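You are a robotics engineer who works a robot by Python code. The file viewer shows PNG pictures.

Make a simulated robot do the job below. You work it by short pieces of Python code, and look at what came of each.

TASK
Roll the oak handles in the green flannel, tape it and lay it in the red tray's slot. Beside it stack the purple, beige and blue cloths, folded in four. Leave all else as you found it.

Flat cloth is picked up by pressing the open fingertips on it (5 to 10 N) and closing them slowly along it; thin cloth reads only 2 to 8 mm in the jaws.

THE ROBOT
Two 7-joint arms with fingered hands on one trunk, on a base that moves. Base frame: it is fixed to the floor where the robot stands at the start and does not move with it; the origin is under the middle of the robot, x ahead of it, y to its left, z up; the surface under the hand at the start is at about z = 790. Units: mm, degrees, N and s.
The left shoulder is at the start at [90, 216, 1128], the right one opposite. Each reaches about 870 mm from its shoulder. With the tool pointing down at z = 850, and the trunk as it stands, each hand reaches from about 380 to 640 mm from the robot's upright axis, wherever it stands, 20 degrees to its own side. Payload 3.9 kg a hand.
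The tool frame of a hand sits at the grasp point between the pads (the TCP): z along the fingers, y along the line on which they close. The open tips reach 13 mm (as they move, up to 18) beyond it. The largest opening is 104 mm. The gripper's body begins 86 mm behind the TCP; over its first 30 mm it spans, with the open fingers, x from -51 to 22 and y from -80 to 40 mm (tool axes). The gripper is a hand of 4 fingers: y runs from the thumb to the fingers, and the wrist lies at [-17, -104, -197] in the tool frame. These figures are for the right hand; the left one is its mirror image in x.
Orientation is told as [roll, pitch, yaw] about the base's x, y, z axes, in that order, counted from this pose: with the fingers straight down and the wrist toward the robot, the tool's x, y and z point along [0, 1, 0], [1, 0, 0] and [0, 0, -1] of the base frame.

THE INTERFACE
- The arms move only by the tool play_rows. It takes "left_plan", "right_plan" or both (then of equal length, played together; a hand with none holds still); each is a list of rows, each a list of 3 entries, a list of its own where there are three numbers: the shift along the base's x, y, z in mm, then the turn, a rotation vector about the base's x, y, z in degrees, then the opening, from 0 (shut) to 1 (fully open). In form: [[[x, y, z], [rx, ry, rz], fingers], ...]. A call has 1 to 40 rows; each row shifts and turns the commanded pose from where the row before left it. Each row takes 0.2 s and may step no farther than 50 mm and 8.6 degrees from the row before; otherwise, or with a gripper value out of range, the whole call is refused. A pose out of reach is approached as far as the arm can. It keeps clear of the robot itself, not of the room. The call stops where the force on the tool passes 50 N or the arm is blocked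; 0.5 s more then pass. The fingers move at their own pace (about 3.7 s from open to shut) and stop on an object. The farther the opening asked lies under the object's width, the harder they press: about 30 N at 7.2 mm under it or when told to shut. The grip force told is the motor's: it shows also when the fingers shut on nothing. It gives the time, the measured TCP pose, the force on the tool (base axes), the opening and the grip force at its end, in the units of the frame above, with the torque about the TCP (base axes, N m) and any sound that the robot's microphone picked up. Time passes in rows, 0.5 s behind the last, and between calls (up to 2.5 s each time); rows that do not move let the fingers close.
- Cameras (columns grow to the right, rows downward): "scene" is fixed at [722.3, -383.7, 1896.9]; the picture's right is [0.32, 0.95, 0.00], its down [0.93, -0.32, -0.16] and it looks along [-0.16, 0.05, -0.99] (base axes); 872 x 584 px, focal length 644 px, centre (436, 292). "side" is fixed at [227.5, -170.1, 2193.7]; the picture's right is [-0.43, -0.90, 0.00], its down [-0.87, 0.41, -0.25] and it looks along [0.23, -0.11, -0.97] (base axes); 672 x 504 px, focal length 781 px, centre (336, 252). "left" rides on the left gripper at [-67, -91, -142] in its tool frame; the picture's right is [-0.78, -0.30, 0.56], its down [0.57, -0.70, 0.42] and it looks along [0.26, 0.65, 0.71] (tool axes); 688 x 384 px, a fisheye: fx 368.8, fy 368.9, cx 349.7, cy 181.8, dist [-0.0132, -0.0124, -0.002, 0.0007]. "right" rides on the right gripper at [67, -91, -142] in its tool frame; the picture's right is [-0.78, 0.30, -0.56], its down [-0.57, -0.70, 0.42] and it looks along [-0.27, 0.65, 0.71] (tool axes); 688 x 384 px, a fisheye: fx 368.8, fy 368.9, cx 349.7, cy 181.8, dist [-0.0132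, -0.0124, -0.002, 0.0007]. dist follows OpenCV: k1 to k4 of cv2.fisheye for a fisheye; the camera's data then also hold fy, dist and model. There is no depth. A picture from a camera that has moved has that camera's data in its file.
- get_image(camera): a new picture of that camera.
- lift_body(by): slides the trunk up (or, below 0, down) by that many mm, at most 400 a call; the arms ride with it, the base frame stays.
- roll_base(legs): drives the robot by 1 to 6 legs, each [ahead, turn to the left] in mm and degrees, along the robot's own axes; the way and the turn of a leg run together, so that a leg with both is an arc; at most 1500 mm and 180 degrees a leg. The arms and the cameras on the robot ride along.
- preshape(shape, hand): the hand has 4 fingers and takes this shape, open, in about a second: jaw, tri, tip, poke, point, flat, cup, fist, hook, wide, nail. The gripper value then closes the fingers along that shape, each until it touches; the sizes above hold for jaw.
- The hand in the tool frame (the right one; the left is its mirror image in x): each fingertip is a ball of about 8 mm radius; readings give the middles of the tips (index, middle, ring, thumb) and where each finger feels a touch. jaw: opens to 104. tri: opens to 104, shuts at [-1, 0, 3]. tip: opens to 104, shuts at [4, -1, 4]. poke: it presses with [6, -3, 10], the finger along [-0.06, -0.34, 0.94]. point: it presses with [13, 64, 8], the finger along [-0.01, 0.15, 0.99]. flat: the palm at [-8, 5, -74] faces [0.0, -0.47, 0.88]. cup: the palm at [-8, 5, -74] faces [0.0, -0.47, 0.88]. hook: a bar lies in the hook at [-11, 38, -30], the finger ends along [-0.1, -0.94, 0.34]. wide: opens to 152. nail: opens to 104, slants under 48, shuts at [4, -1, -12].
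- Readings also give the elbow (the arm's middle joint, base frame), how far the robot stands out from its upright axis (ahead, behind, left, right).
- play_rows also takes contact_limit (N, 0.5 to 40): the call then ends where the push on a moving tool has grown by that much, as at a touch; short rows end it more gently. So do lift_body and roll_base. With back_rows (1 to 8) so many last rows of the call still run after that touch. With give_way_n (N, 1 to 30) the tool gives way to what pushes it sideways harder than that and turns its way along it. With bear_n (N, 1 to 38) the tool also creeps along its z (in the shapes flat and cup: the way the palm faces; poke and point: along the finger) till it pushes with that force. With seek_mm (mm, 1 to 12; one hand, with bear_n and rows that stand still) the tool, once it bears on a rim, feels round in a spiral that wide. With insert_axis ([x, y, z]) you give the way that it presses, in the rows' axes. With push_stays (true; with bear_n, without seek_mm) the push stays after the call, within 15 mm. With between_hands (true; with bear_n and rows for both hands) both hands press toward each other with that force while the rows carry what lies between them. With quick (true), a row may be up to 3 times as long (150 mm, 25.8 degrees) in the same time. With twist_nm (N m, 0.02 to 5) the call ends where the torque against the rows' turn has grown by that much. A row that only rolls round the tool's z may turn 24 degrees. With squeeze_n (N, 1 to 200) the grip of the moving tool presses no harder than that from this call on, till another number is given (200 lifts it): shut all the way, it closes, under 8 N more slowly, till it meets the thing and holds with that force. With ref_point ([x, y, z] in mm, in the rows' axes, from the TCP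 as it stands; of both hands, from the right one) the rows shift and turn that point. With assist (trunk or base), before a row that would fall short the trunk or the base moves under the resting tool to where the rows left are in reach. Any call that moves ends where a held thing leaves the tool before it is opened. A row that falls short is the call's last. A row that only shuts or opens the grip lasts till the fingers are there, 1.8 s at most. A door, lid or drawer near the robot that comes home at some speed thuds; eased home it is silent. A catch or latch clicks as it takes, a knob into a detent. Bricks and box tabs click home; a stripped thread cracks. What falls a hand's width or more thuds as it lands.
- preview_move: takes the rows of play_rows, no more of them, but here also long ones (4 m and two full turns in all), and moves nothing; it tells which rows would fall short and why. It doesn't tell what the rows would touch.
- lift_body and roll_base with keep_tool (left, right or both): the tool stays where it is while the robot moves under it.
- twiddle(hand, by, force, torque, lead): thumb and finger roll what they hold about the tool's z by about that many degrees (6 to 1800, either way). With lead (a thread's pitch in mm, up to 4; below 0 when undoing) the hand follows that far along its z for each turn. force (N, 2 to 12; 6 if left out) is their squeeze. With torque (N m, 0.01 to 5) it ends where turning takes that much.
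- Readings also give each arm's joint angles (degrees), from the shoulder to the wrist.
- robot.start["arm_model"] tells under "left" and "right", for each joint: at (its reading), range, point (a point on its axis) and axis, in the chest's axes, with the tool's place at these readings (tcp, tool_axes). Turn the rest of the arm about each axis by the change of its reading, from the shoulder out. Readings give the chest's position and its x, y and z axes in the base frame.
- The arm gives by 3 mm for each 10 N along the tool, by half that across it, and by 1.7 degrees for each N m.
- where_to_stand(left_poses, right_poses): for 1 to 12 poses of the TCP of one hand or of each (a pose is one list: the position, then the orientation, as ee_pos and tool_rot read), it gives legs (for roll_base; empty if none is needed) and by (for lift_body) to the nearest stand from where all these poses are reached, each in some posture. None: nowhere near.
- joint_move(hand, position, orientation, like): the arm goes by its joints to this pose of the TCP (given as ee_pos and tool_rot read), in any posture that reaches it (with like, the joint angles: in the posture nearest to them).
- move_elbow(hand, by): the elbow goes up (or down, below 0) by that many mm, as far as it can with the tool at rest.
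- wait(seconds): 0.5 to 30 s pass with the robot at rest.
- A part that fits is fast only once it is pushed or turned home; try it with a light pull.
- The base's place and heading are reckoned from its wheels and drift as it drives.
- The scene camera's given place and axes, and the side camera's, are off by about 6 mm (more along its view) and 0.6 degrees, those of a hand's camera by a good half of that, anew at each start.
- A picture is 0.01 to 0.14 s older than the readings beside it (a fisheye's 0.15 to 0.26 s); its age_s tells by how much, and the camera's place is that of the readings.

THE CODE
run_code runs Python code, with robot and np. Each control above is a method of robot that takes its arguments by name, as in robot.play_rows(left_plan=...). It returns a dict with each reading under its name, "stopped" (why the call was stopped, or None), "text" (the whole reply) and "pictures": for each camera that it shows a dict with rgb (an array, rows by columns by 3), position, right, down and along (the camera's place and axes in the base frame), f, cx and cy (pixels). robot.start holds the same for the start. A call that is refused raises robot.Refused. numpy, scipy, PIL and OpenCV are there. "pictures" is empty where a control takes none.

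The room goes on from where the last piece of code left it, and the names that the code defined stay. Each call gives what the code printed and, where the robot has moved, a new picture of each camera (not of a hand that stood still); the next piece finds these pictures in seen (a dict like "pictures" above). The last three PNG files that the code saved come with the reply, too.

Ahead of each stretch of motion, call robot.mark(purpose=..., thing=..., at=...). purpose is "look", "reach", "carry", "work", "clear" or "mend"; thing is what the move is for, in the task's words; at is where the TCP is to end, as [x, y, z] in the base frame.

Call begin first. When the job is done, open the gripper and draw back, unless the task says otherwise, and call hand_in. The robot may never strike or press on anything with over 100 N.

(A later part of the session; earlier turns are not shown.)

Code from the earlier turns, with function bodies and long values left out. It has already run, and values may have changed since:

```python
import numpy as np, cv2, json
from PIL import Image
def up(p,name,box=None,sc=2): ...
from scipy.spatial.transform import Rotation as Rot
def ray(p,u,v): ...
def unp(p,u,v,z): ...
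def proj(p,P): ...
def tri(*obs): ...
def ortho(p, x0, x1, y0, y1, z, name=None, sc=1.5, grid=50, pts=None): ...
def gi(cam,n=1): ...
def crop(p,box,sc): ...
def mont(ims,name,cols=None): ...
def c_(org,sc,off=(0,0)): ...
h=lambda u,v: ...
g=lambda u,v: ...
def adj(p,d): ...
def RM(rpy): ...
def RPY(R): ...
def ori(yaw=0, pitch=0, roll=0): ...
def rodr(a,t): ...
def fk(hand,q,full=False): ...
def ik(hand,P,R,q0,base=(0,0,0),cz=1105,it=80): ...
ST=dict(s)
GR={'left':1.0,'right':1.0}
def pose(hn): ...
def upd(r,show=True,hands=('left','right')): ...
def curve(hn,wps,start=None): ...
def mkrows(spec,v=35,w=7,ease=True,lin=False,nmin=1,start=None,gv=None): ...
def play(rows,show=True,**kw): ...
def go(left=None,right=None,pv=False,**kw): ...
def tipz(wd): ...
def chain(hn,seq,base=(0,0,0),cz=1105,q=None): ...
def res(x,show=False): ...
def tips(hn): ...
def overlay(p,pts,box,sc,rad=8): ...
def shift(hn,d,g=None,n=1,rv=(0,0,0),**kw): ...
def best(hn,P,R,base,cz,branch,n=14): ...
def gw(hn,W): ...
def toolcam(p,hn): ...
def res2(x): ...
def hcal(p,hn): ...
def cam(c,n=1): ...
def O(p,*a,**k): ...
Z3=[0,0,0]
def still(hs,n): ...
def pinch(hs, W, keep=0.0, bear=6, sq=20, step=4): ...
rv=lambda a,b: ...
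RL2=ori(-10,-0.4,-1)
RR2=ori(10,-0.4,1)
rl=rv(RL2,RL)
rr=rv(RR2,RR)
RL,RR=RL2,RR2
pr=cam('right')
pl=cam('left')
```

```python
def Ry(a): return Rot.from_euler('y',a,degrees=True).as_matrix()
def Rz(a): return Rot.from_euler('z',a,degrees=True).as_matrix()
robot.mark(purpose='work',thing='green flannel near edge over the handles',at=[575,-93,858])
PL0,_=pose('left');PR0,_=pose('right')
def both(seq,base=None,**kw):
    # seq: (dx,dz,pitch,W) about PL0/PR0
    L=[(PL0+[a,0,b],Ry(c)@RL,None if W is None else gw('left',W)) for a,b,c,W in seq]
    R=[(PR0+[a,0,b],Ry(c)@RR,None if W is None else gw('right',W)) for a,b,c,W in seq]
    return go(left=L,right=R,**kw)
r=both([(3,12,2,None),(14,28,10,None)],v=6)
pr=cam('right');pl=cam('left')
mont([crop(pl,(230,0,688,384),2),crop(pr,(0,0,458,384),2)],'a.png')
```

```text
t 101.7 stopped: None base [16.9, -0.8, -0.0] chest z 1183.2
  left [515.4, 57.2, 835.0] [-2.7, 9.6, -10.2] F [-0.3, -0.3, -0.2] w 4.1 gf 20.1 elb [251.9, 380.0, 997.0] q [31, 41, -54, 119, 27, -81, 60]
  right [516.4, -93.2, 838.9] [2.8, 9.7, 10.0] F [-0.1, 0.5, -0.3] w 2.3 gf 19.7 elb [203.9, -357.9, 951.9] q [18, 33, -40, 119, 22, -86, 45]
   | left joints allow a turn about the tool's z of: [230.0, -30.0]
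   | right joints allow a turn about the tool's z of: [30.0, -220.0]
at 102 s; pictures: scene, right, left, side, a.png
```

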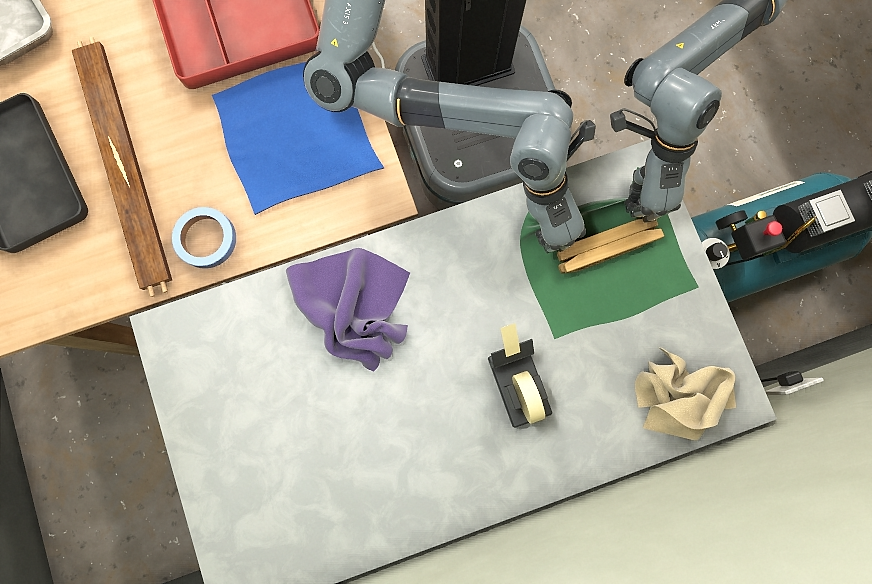

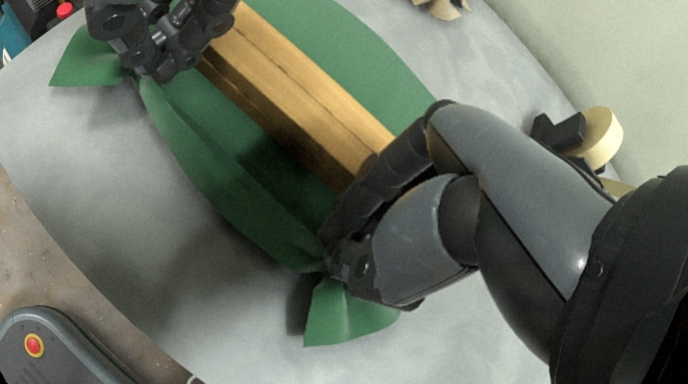

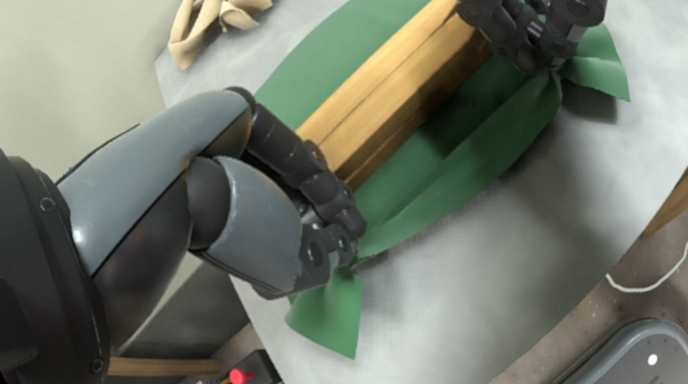

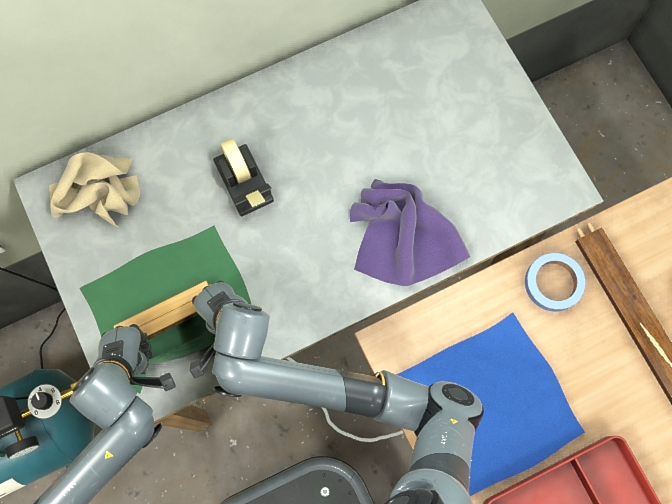

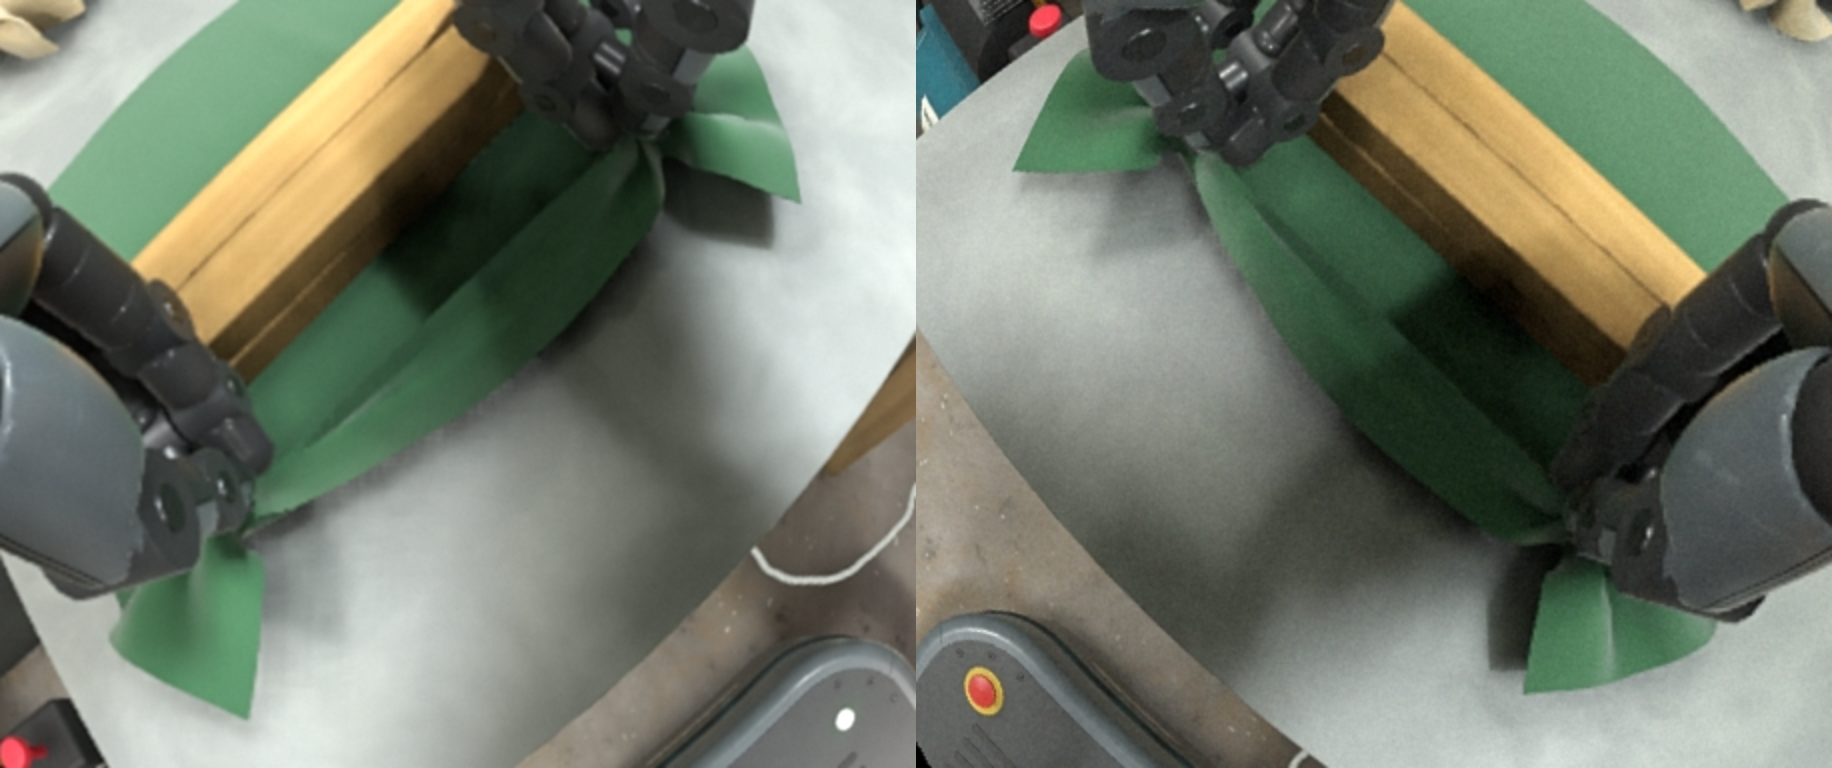

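```python
PL0=np.array([500.5,57,812.]);PR0=np.array([501.5,-93,816.])
r=both([(28,38,18,None),(48,44,28,None),(66,44,36,None)],v=8,w=4)
pr=cam('right');pl=cam('left');sd=cam('side');sc=cam('scene')
mont([crop(pl,(230,0,688,384),1.8),crop(pr,(0,0,458,384),1.8),crop(sc,(490,150,720,350),3.5),crop(sd,(70,215,280,420),3.5)],'a.png',2)
```

```text
t 105.6 stopped: None base [16.9, -0.8, -0.0] chest z 1183.2
  left [566.4, 57.3, 855.3] [-8.0, 35.1, -12.2] F [0.1, -0.3, 0.0] w 3.7 gf 20.1 elb [327.9, 315.0, 1032.8] q [48, 30, -46, 90, 59, -94, 46]
  right [566.7, -92.8, 860.3] [8.2, 35.1, 12.4] F [0.0, 1.3, 0.3] w 2.3 gf 19.5 elb [303.9, -299.9, 996.0] q [40, 24, -32, 90, 48, -103, 37]
   | left joints allow a turn about the tool's z of: [90.0, -30.0]
   | right joints allow a turn about the tool's z of: [30.0, -90.0]
at 106 s; pictures: scene, right, left, side, a.png
```

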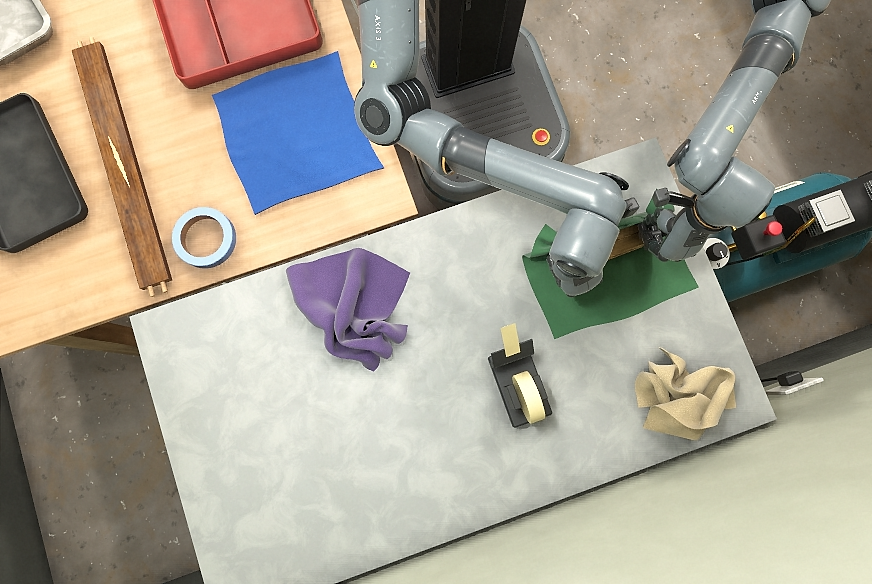

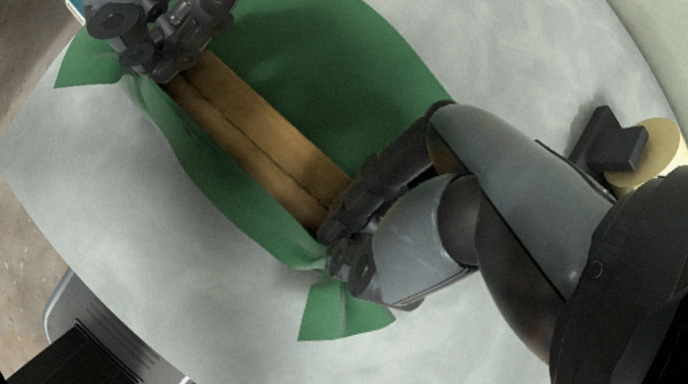

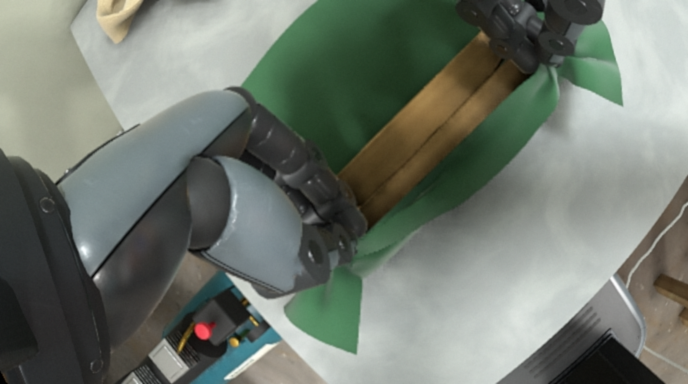

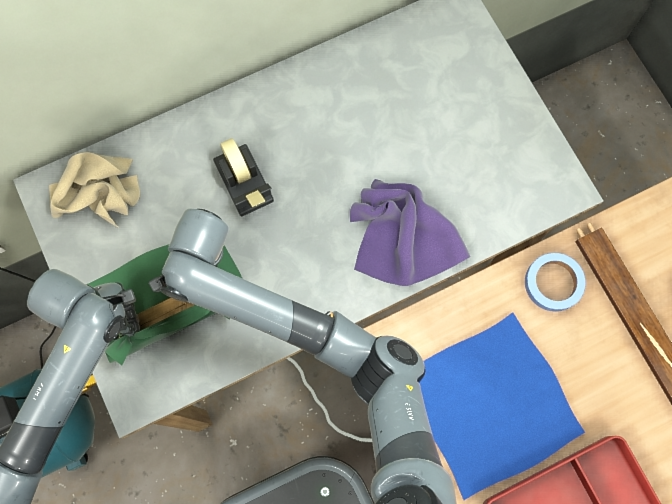

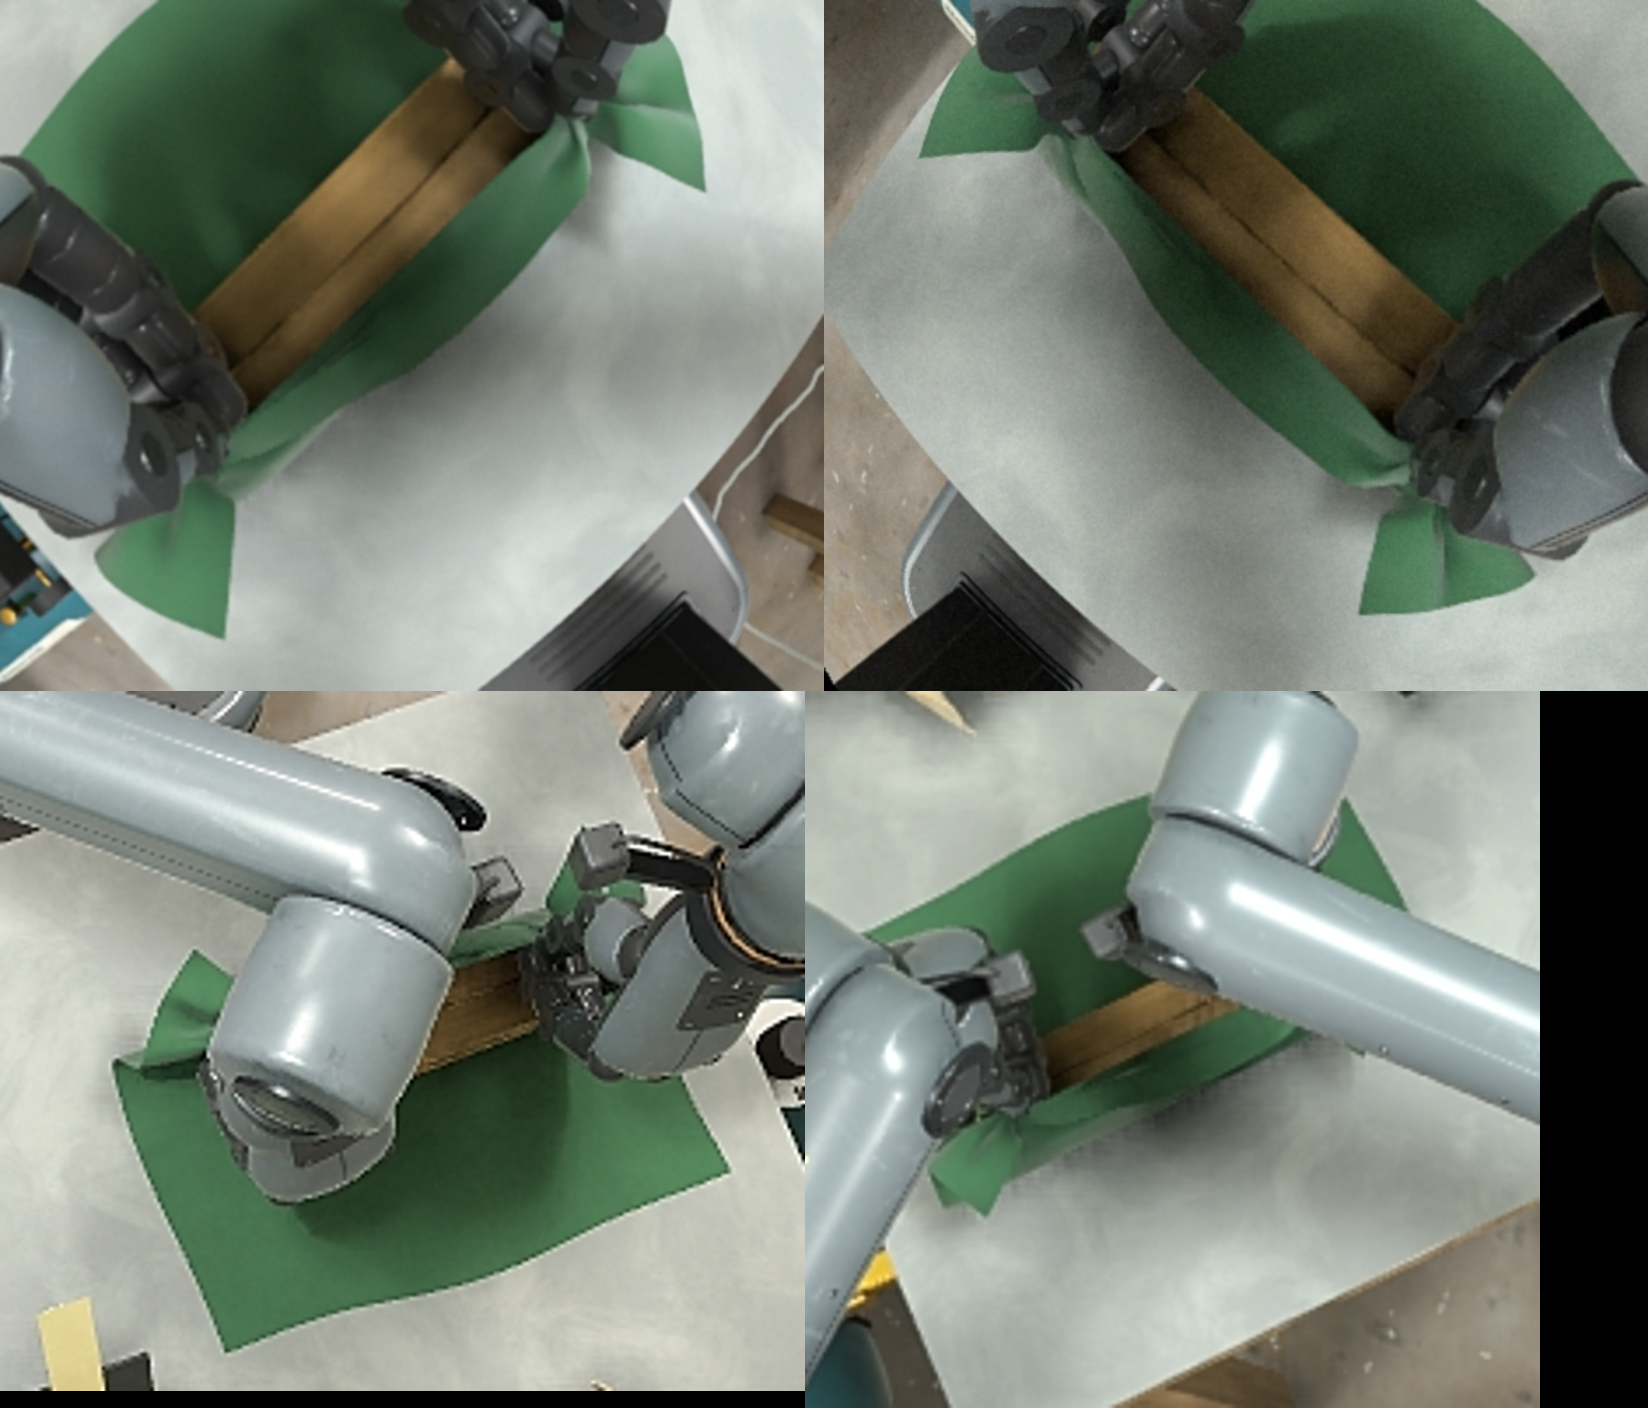

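```python
sd=cam('side',3);pl=cam('left',2);pr=cam('right',2)
mont([O(sd,480,660,-170,140,838,sc=3,grid=20,pts=np.r_[tips('left'),tips('right')]),O(pl,480,660,-170,140,834,sc=3,grid=20,pts=tips('left')),O(pr,480,660,-170,140,838,sc=3,grid=20,pts=tips('right'))],'a.png',2)
print(pl['position'],pr['position'])
```

```text
[ 562.47247763    9.75676422 1029.10849578] [ 571.33094937  -46.36322703 1037.6288576 ]
at 106 s; pictures: a.png
```

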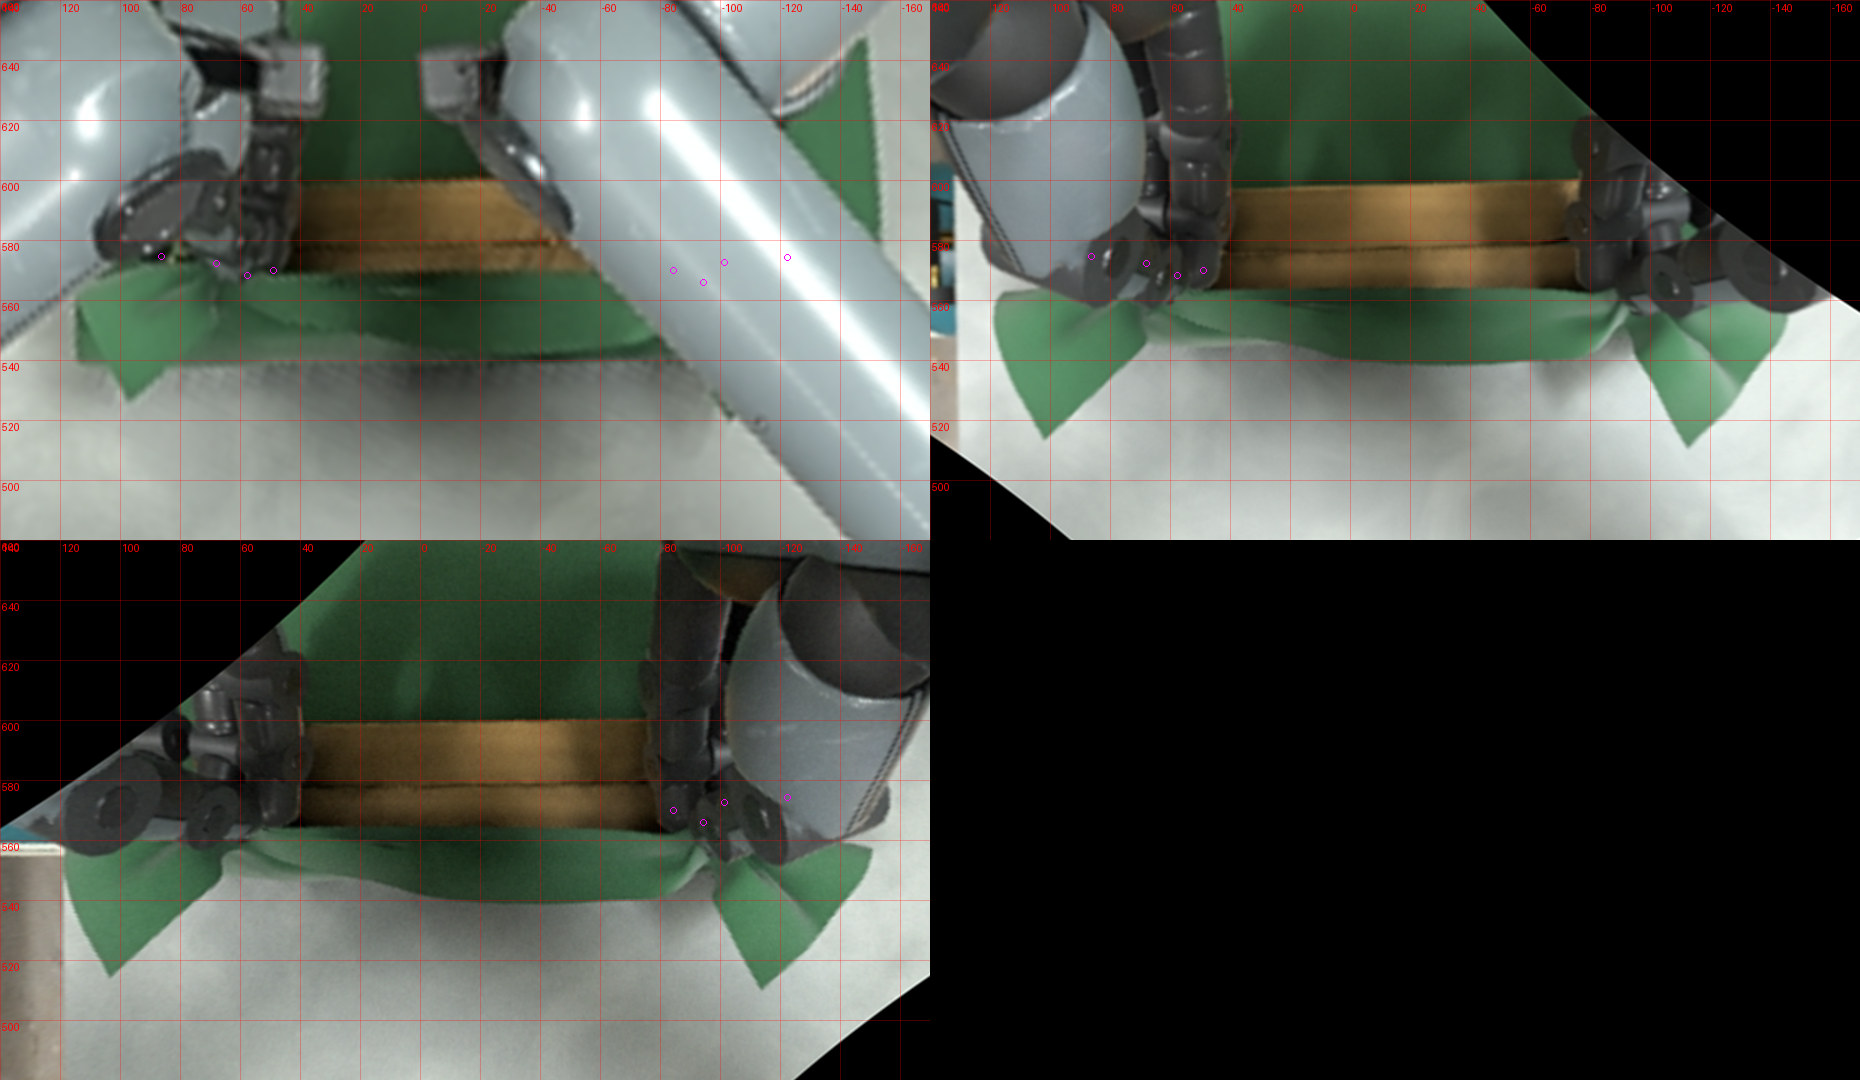

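```python
robot.mark(purpose='work',thing='green flannel near flap',at=[480,25,850])
play({'left_plan':[[Z3,Z3,gw('left',18)]]},show=False)
r=go(left=[([562,60,880],Ry(30)@RL,gw('left',18)),([510,55,895],ori(-15,0,-3),gw('left',14)),([470,40,870],ori(-20,-25,-3),gw('left',14))],v=20)
sd=cam('side',2);pl=cam('left',2);pr=cam('right',2)
mont([O(sd,440,660,-170,140,820,sc=2.6,grid=20),O(pr,440,660,-170,140,820,sc=2.6,grid=20),crop(pl,(230,0,688,384),1.8)],'a.png',2)
```

```text
t 109.5 stopped: None base [16.9, -0.8, -0.0] chest z 1184.2
  left [470.1, 39.8, 870.3] [-3.1, -25.0, -20.1] F [-0.2, 0.1, -0.2] w 15.2 gf 0.1 elb [138.9, 424.1, 980.9] q [8, 49, -58, 131, -23, -52, 69]
   | left joints allow a turn about the tool's z of: [210.0, -90.0]
at 109 s; pictures: scene, left, side, a.png
```

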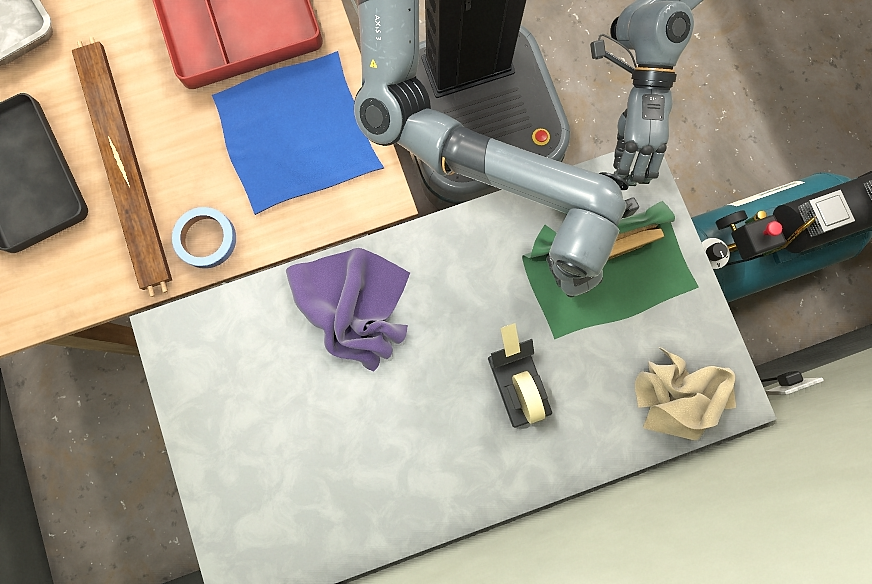

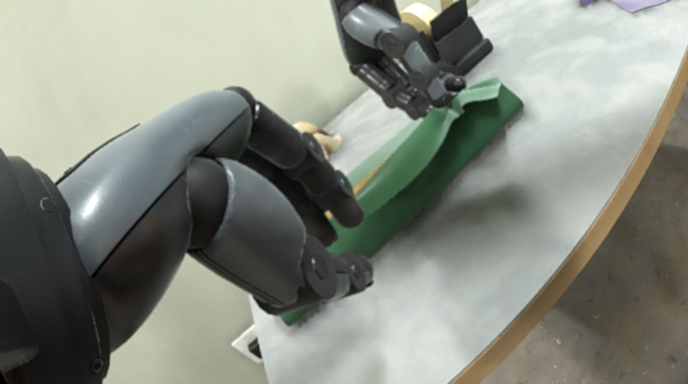

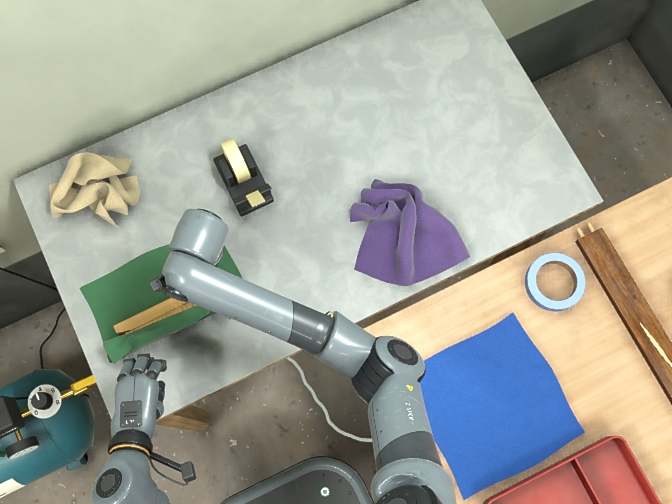

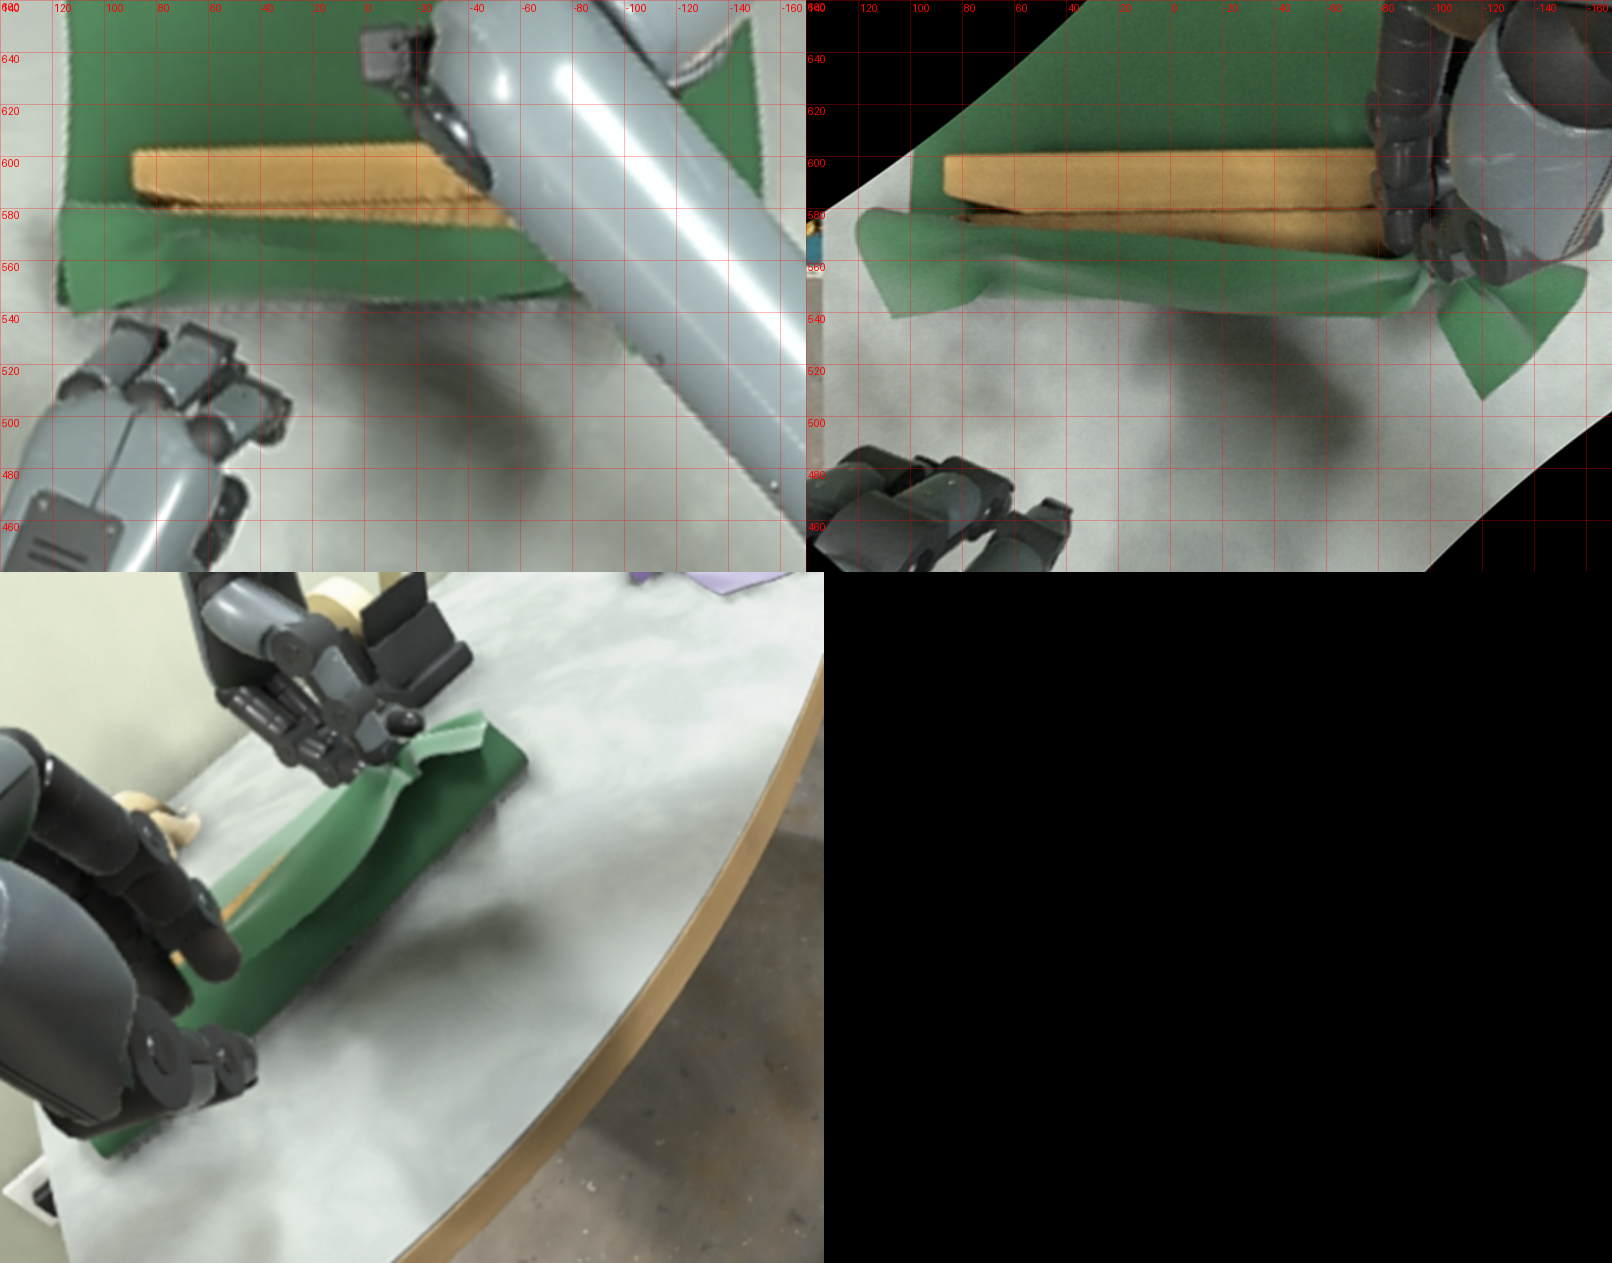

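```python
crop(pl,(300,60,540,280),5).save('a.png')
# ray sheets: edge pixels in left cam intersected with x(y) from the top view
for u,v in [(440,143),(430,163),(410,185),(390,202),(365,220)]:
    o,d=ray(pl,u,v)
    for xe in (536,545):
        print((u,v),(o+d*(xe-o[0])/d[0]).round(1),end='  ')
    print()
print(pl['position'])
```

```text
(440, 143) [536.  -58.5 839.3]  (440, 143) [545.  -62.2 834.6]  
(430, 163) [536.  -43.4 833.2]  (430, 163) [545.  -46.5 828.1]  
(410, 185) [536.  -21.6 831.5]  (410, 185) [545.  -23.9 826.4]  
(390, 202) [536.   -2.8 832.6]  (390, 202) [545.   -4.2 827.5]  
(365, 220) [536.   18.7 835.7]  (365, 220) [545.   18.1 830.7]  
[312.71960676  33.65763055 957.76695764]
at 109 s; pictures: a.png
```

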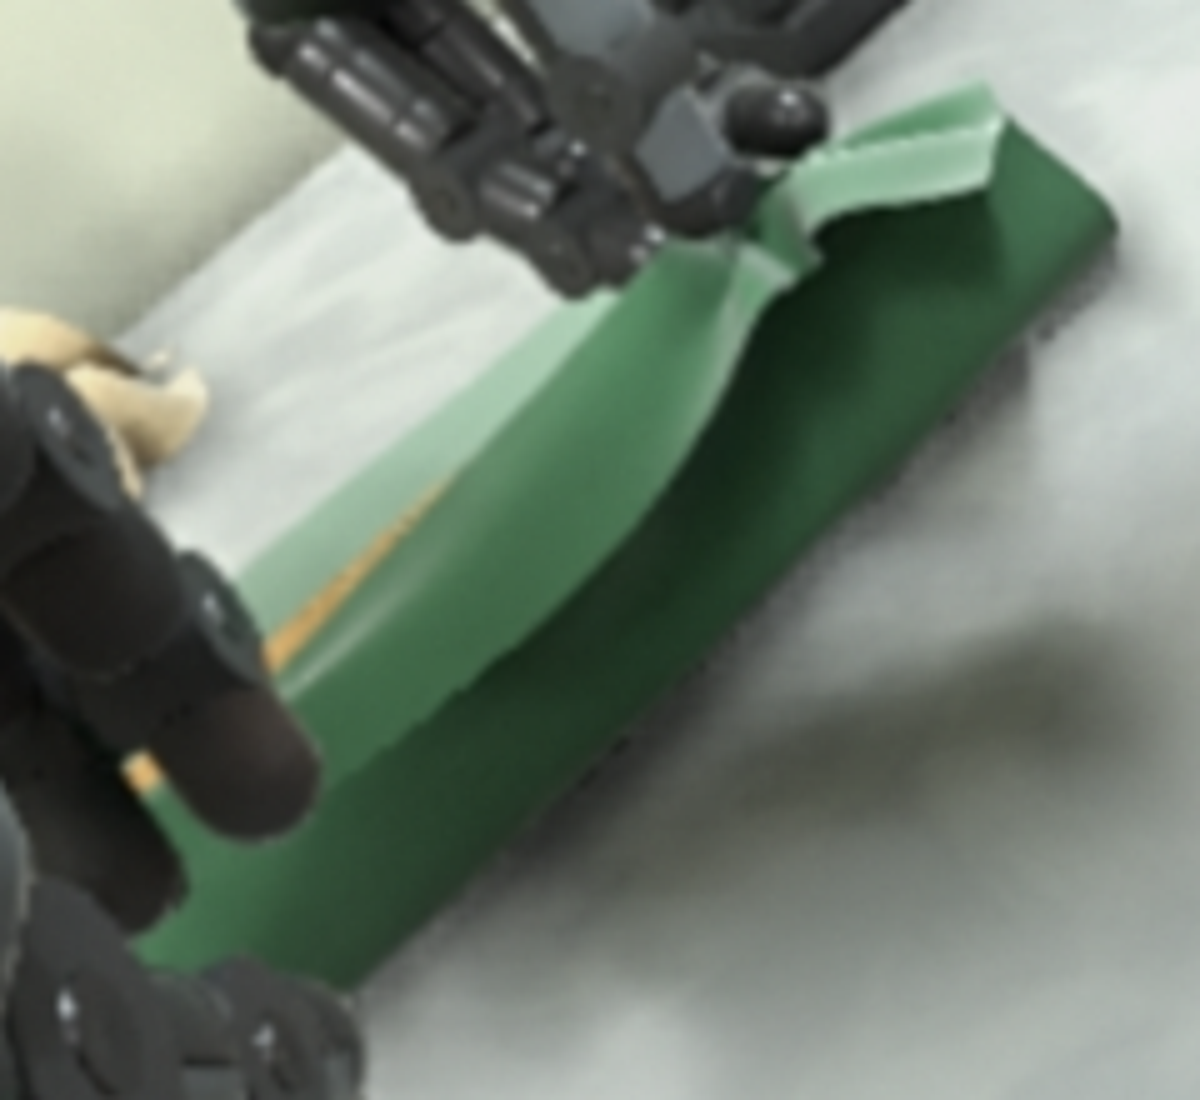

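```python
r=upd(robot.preshape(shape='flat',hand='left'),hands=['left']);GR['left']=1.0
print(r['left_fingertips'],tips('left').round())
```

```text
t 110.4 stopped: None base [16.9, -0.8, -0.0] chest z 1184.2
  left [470.3, 39.9, 870.3] [-3.1, -25.0, -20.0] F [-0.2, 0.2, -0.2] w 95.9 gf 0.0 elb [139.9, 423.8, 980.9] q [8, 49, -58, 131, -23, -52, 69]
[[-16.1, 92.7, -21.7], [11.6, 100.3, -13.8], [38.4, 90.0, -17.3], [-46.4, 52.9, -45.2]] [[535.   0. 930.]
 [555.  22. 925.]
 [554.  51. 922.]
 [481. -11. 936.]]
at 110 s; pictures: scene, left, side
```

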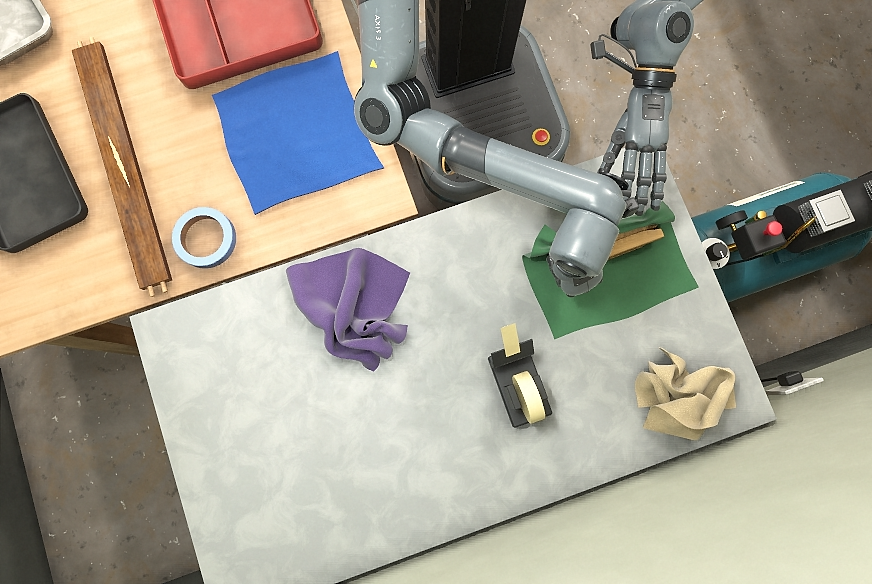

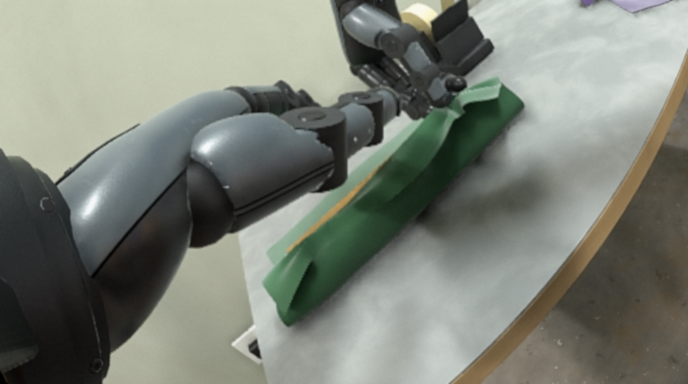

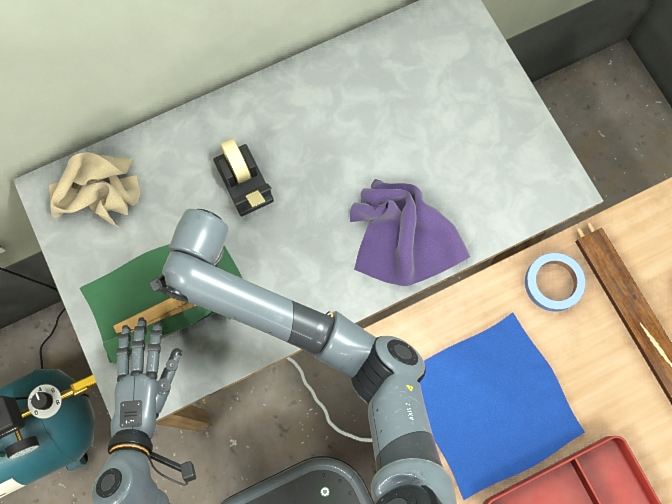

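```python
MT=np.array([11.6,100.3,-13.8])
def tipw(X,R,off=MT): return (np.array(X,float)-R@off,R,None)
RF=ori(-10,15,0)
W=[tipw([505,0,850],ori(-14,5,0)),tipw([505,-8,816],RF),tipw([533,-8,815],RF),tipw([538,-8,828],RF),tipw([544,-8,846],RF),tipw([556,-8,850],RF)]
chain('left',[(w[0],w[1]) for w in W],base=(17,0,0),cz=1184)
go(left=W,pv=True,v=[30,20,10,7,7,7])
```

```text
[404.  13. 845.] [ -0.   5. -14.] [ 16.  32. -61. 133.   2. -92.  58.] 0.0 [186. 351. 941.]
[404.  -2. 829.] [ -0.  15. -10.] [ 38.  39. -72. 129.  26. -92.  79.] 0.0 [ 280.  363. 1009.]
[432.  -2. 828.] [ -0.  15. -10.] [ 53.  44. -81. 126.  35. -82.  86.] 0.0 [ 322.  367. 1070.]
[437.  -2. 841.] [ -0.  15. -10.] [ 59.  46. -84. 127.  39. -80.  88.] 0.0 [ 336.  368. 1098.]
[443.  -2. 859.] [ -0.  15. -10.] [ 64.  47. -84. 128.  43. -79.  89.] 0.0 [ 344.  368. 1121.]
[455.  -2. 863.] [ -0.  15. -10.] [ 66.  47. -84. 126.  45. -78.  88.] 0.0 [ 348.  366. 1129.]
17 rows: every row is in reach
left fingertips at the last pose, as now bent (base frame): [[546.0, -34.0, 859.0], [555.0, -9.0, 850.0], [551.0, 19.0, 856.0], [509.0, -58.0, 892.0]]
at 110 s; pictures: scene, side
```

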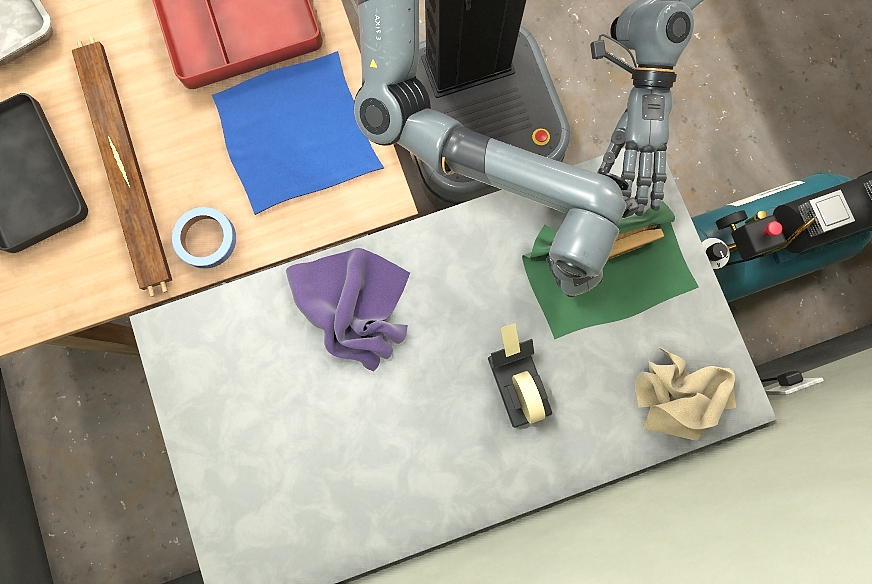

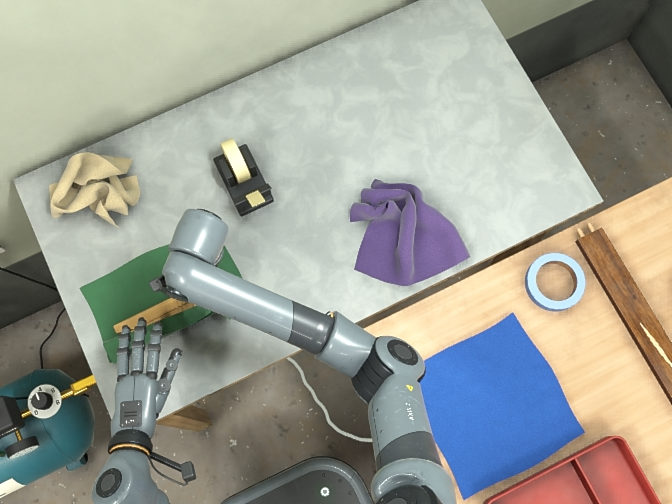

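```python
r=go(left=W,v=[30,20,8,5,5,5])
sd=cam('side',2);pl=cam('left',2);pr=cam('right',2)
mont([O(sd,460,660,-170,140,840,sc=2.6,grid=20),O(pr,460,660,-170,140,840,sc=2.6,grid=20)],'a.png',2)
```

```text
t 114.9 stopped: None base [16.9, -0.8, -0.0] chest z 1183.7
  left [454.8, -1.9, 862.7] [0.0, 15.1, -10.0] F [-0.1, 0.0, 0.0] w 0.0 gf 0.1 elb [248.1, 307.2, 952.9] q [28, 24, -53, 121, 20, -101, 58]
   | left joints allow a turn about the tool's z of: [140.0, -20.0]
at 115 s; pictures: scene, left, side, a.png
```

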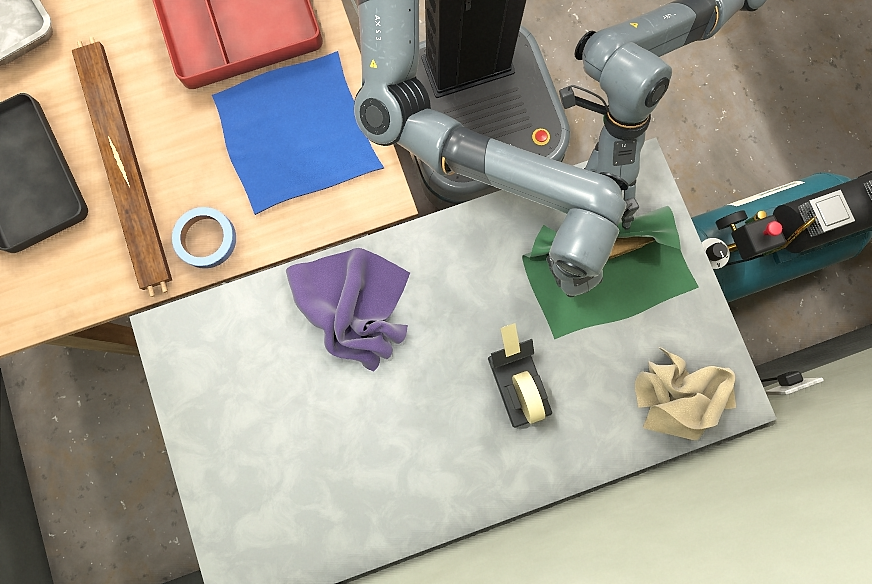

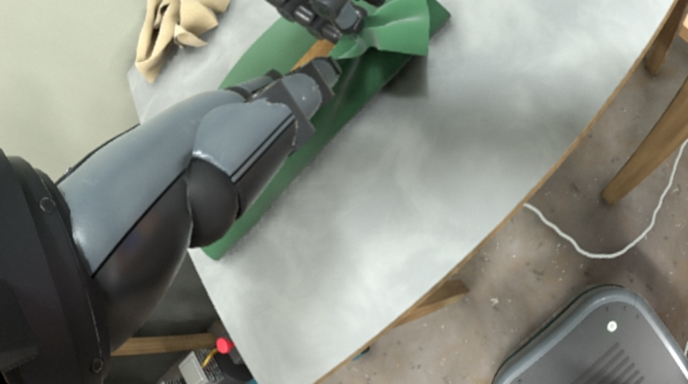

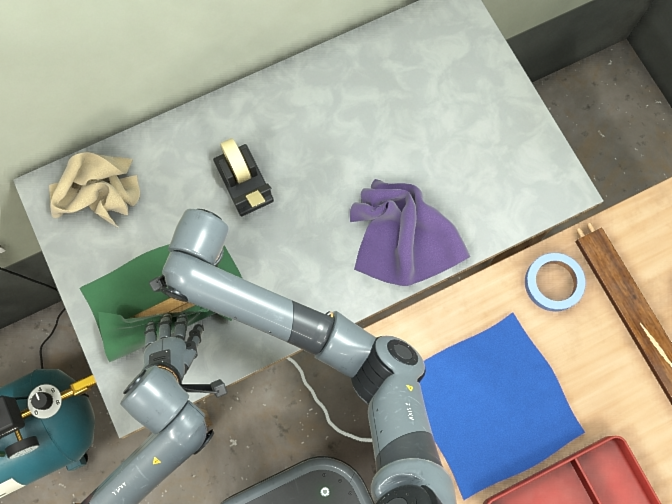

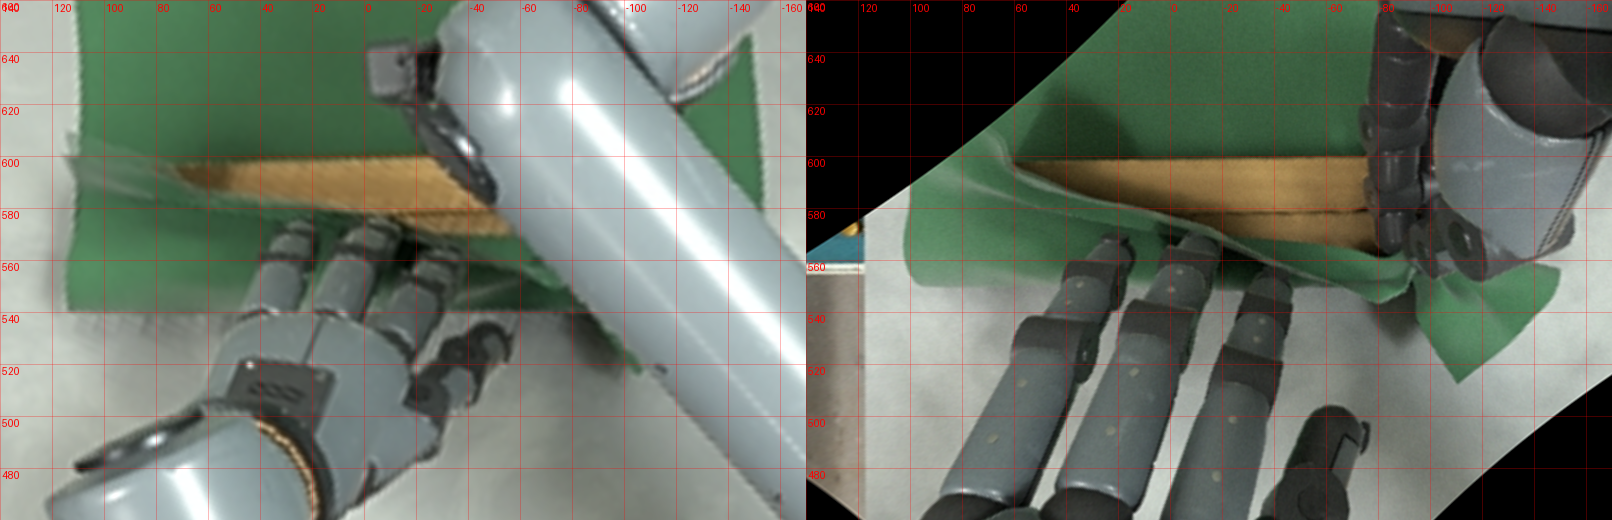

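```python
play({'right_plan':[[Z3,Z3,gw('right',18)]]},show=False)
go(right=[([575,-100,890],Ry(30)@RR,None),([590,-150,950],ori(20,10,3),None)],v=25,show=False)
r=go(left=[tipw([575,-20,849],RF),tipw([600,-38,848],RF)],v=6)
sd=cam('side',2);sc=cam('scene',2);pr=cam('right',2)
mont([O(sd,460,720,-170,140,835,sc=2.6,grid=20),O(sc,460,720,-170,140,835,sc=2.6,grid=20)],'a.png',2)
```

```text
t 121.2 stopped: None base [16.9, -0.8, -0.0] chest z 1183.7
  left [499.5, -32.7, 860.3] [0.0, 15.0, -10.0] F [-0.1, 0.1, -0.1] w 0.0 gf 0.0 elb [278.1, 274.0, 964.9] q [35, 19, -52, 109, 22, -98, 57]
   | left joints allow a turn about the tool's z of: [160.0, -30.0]
at 121 s; pictures: scene, right, left, side, a.png
```

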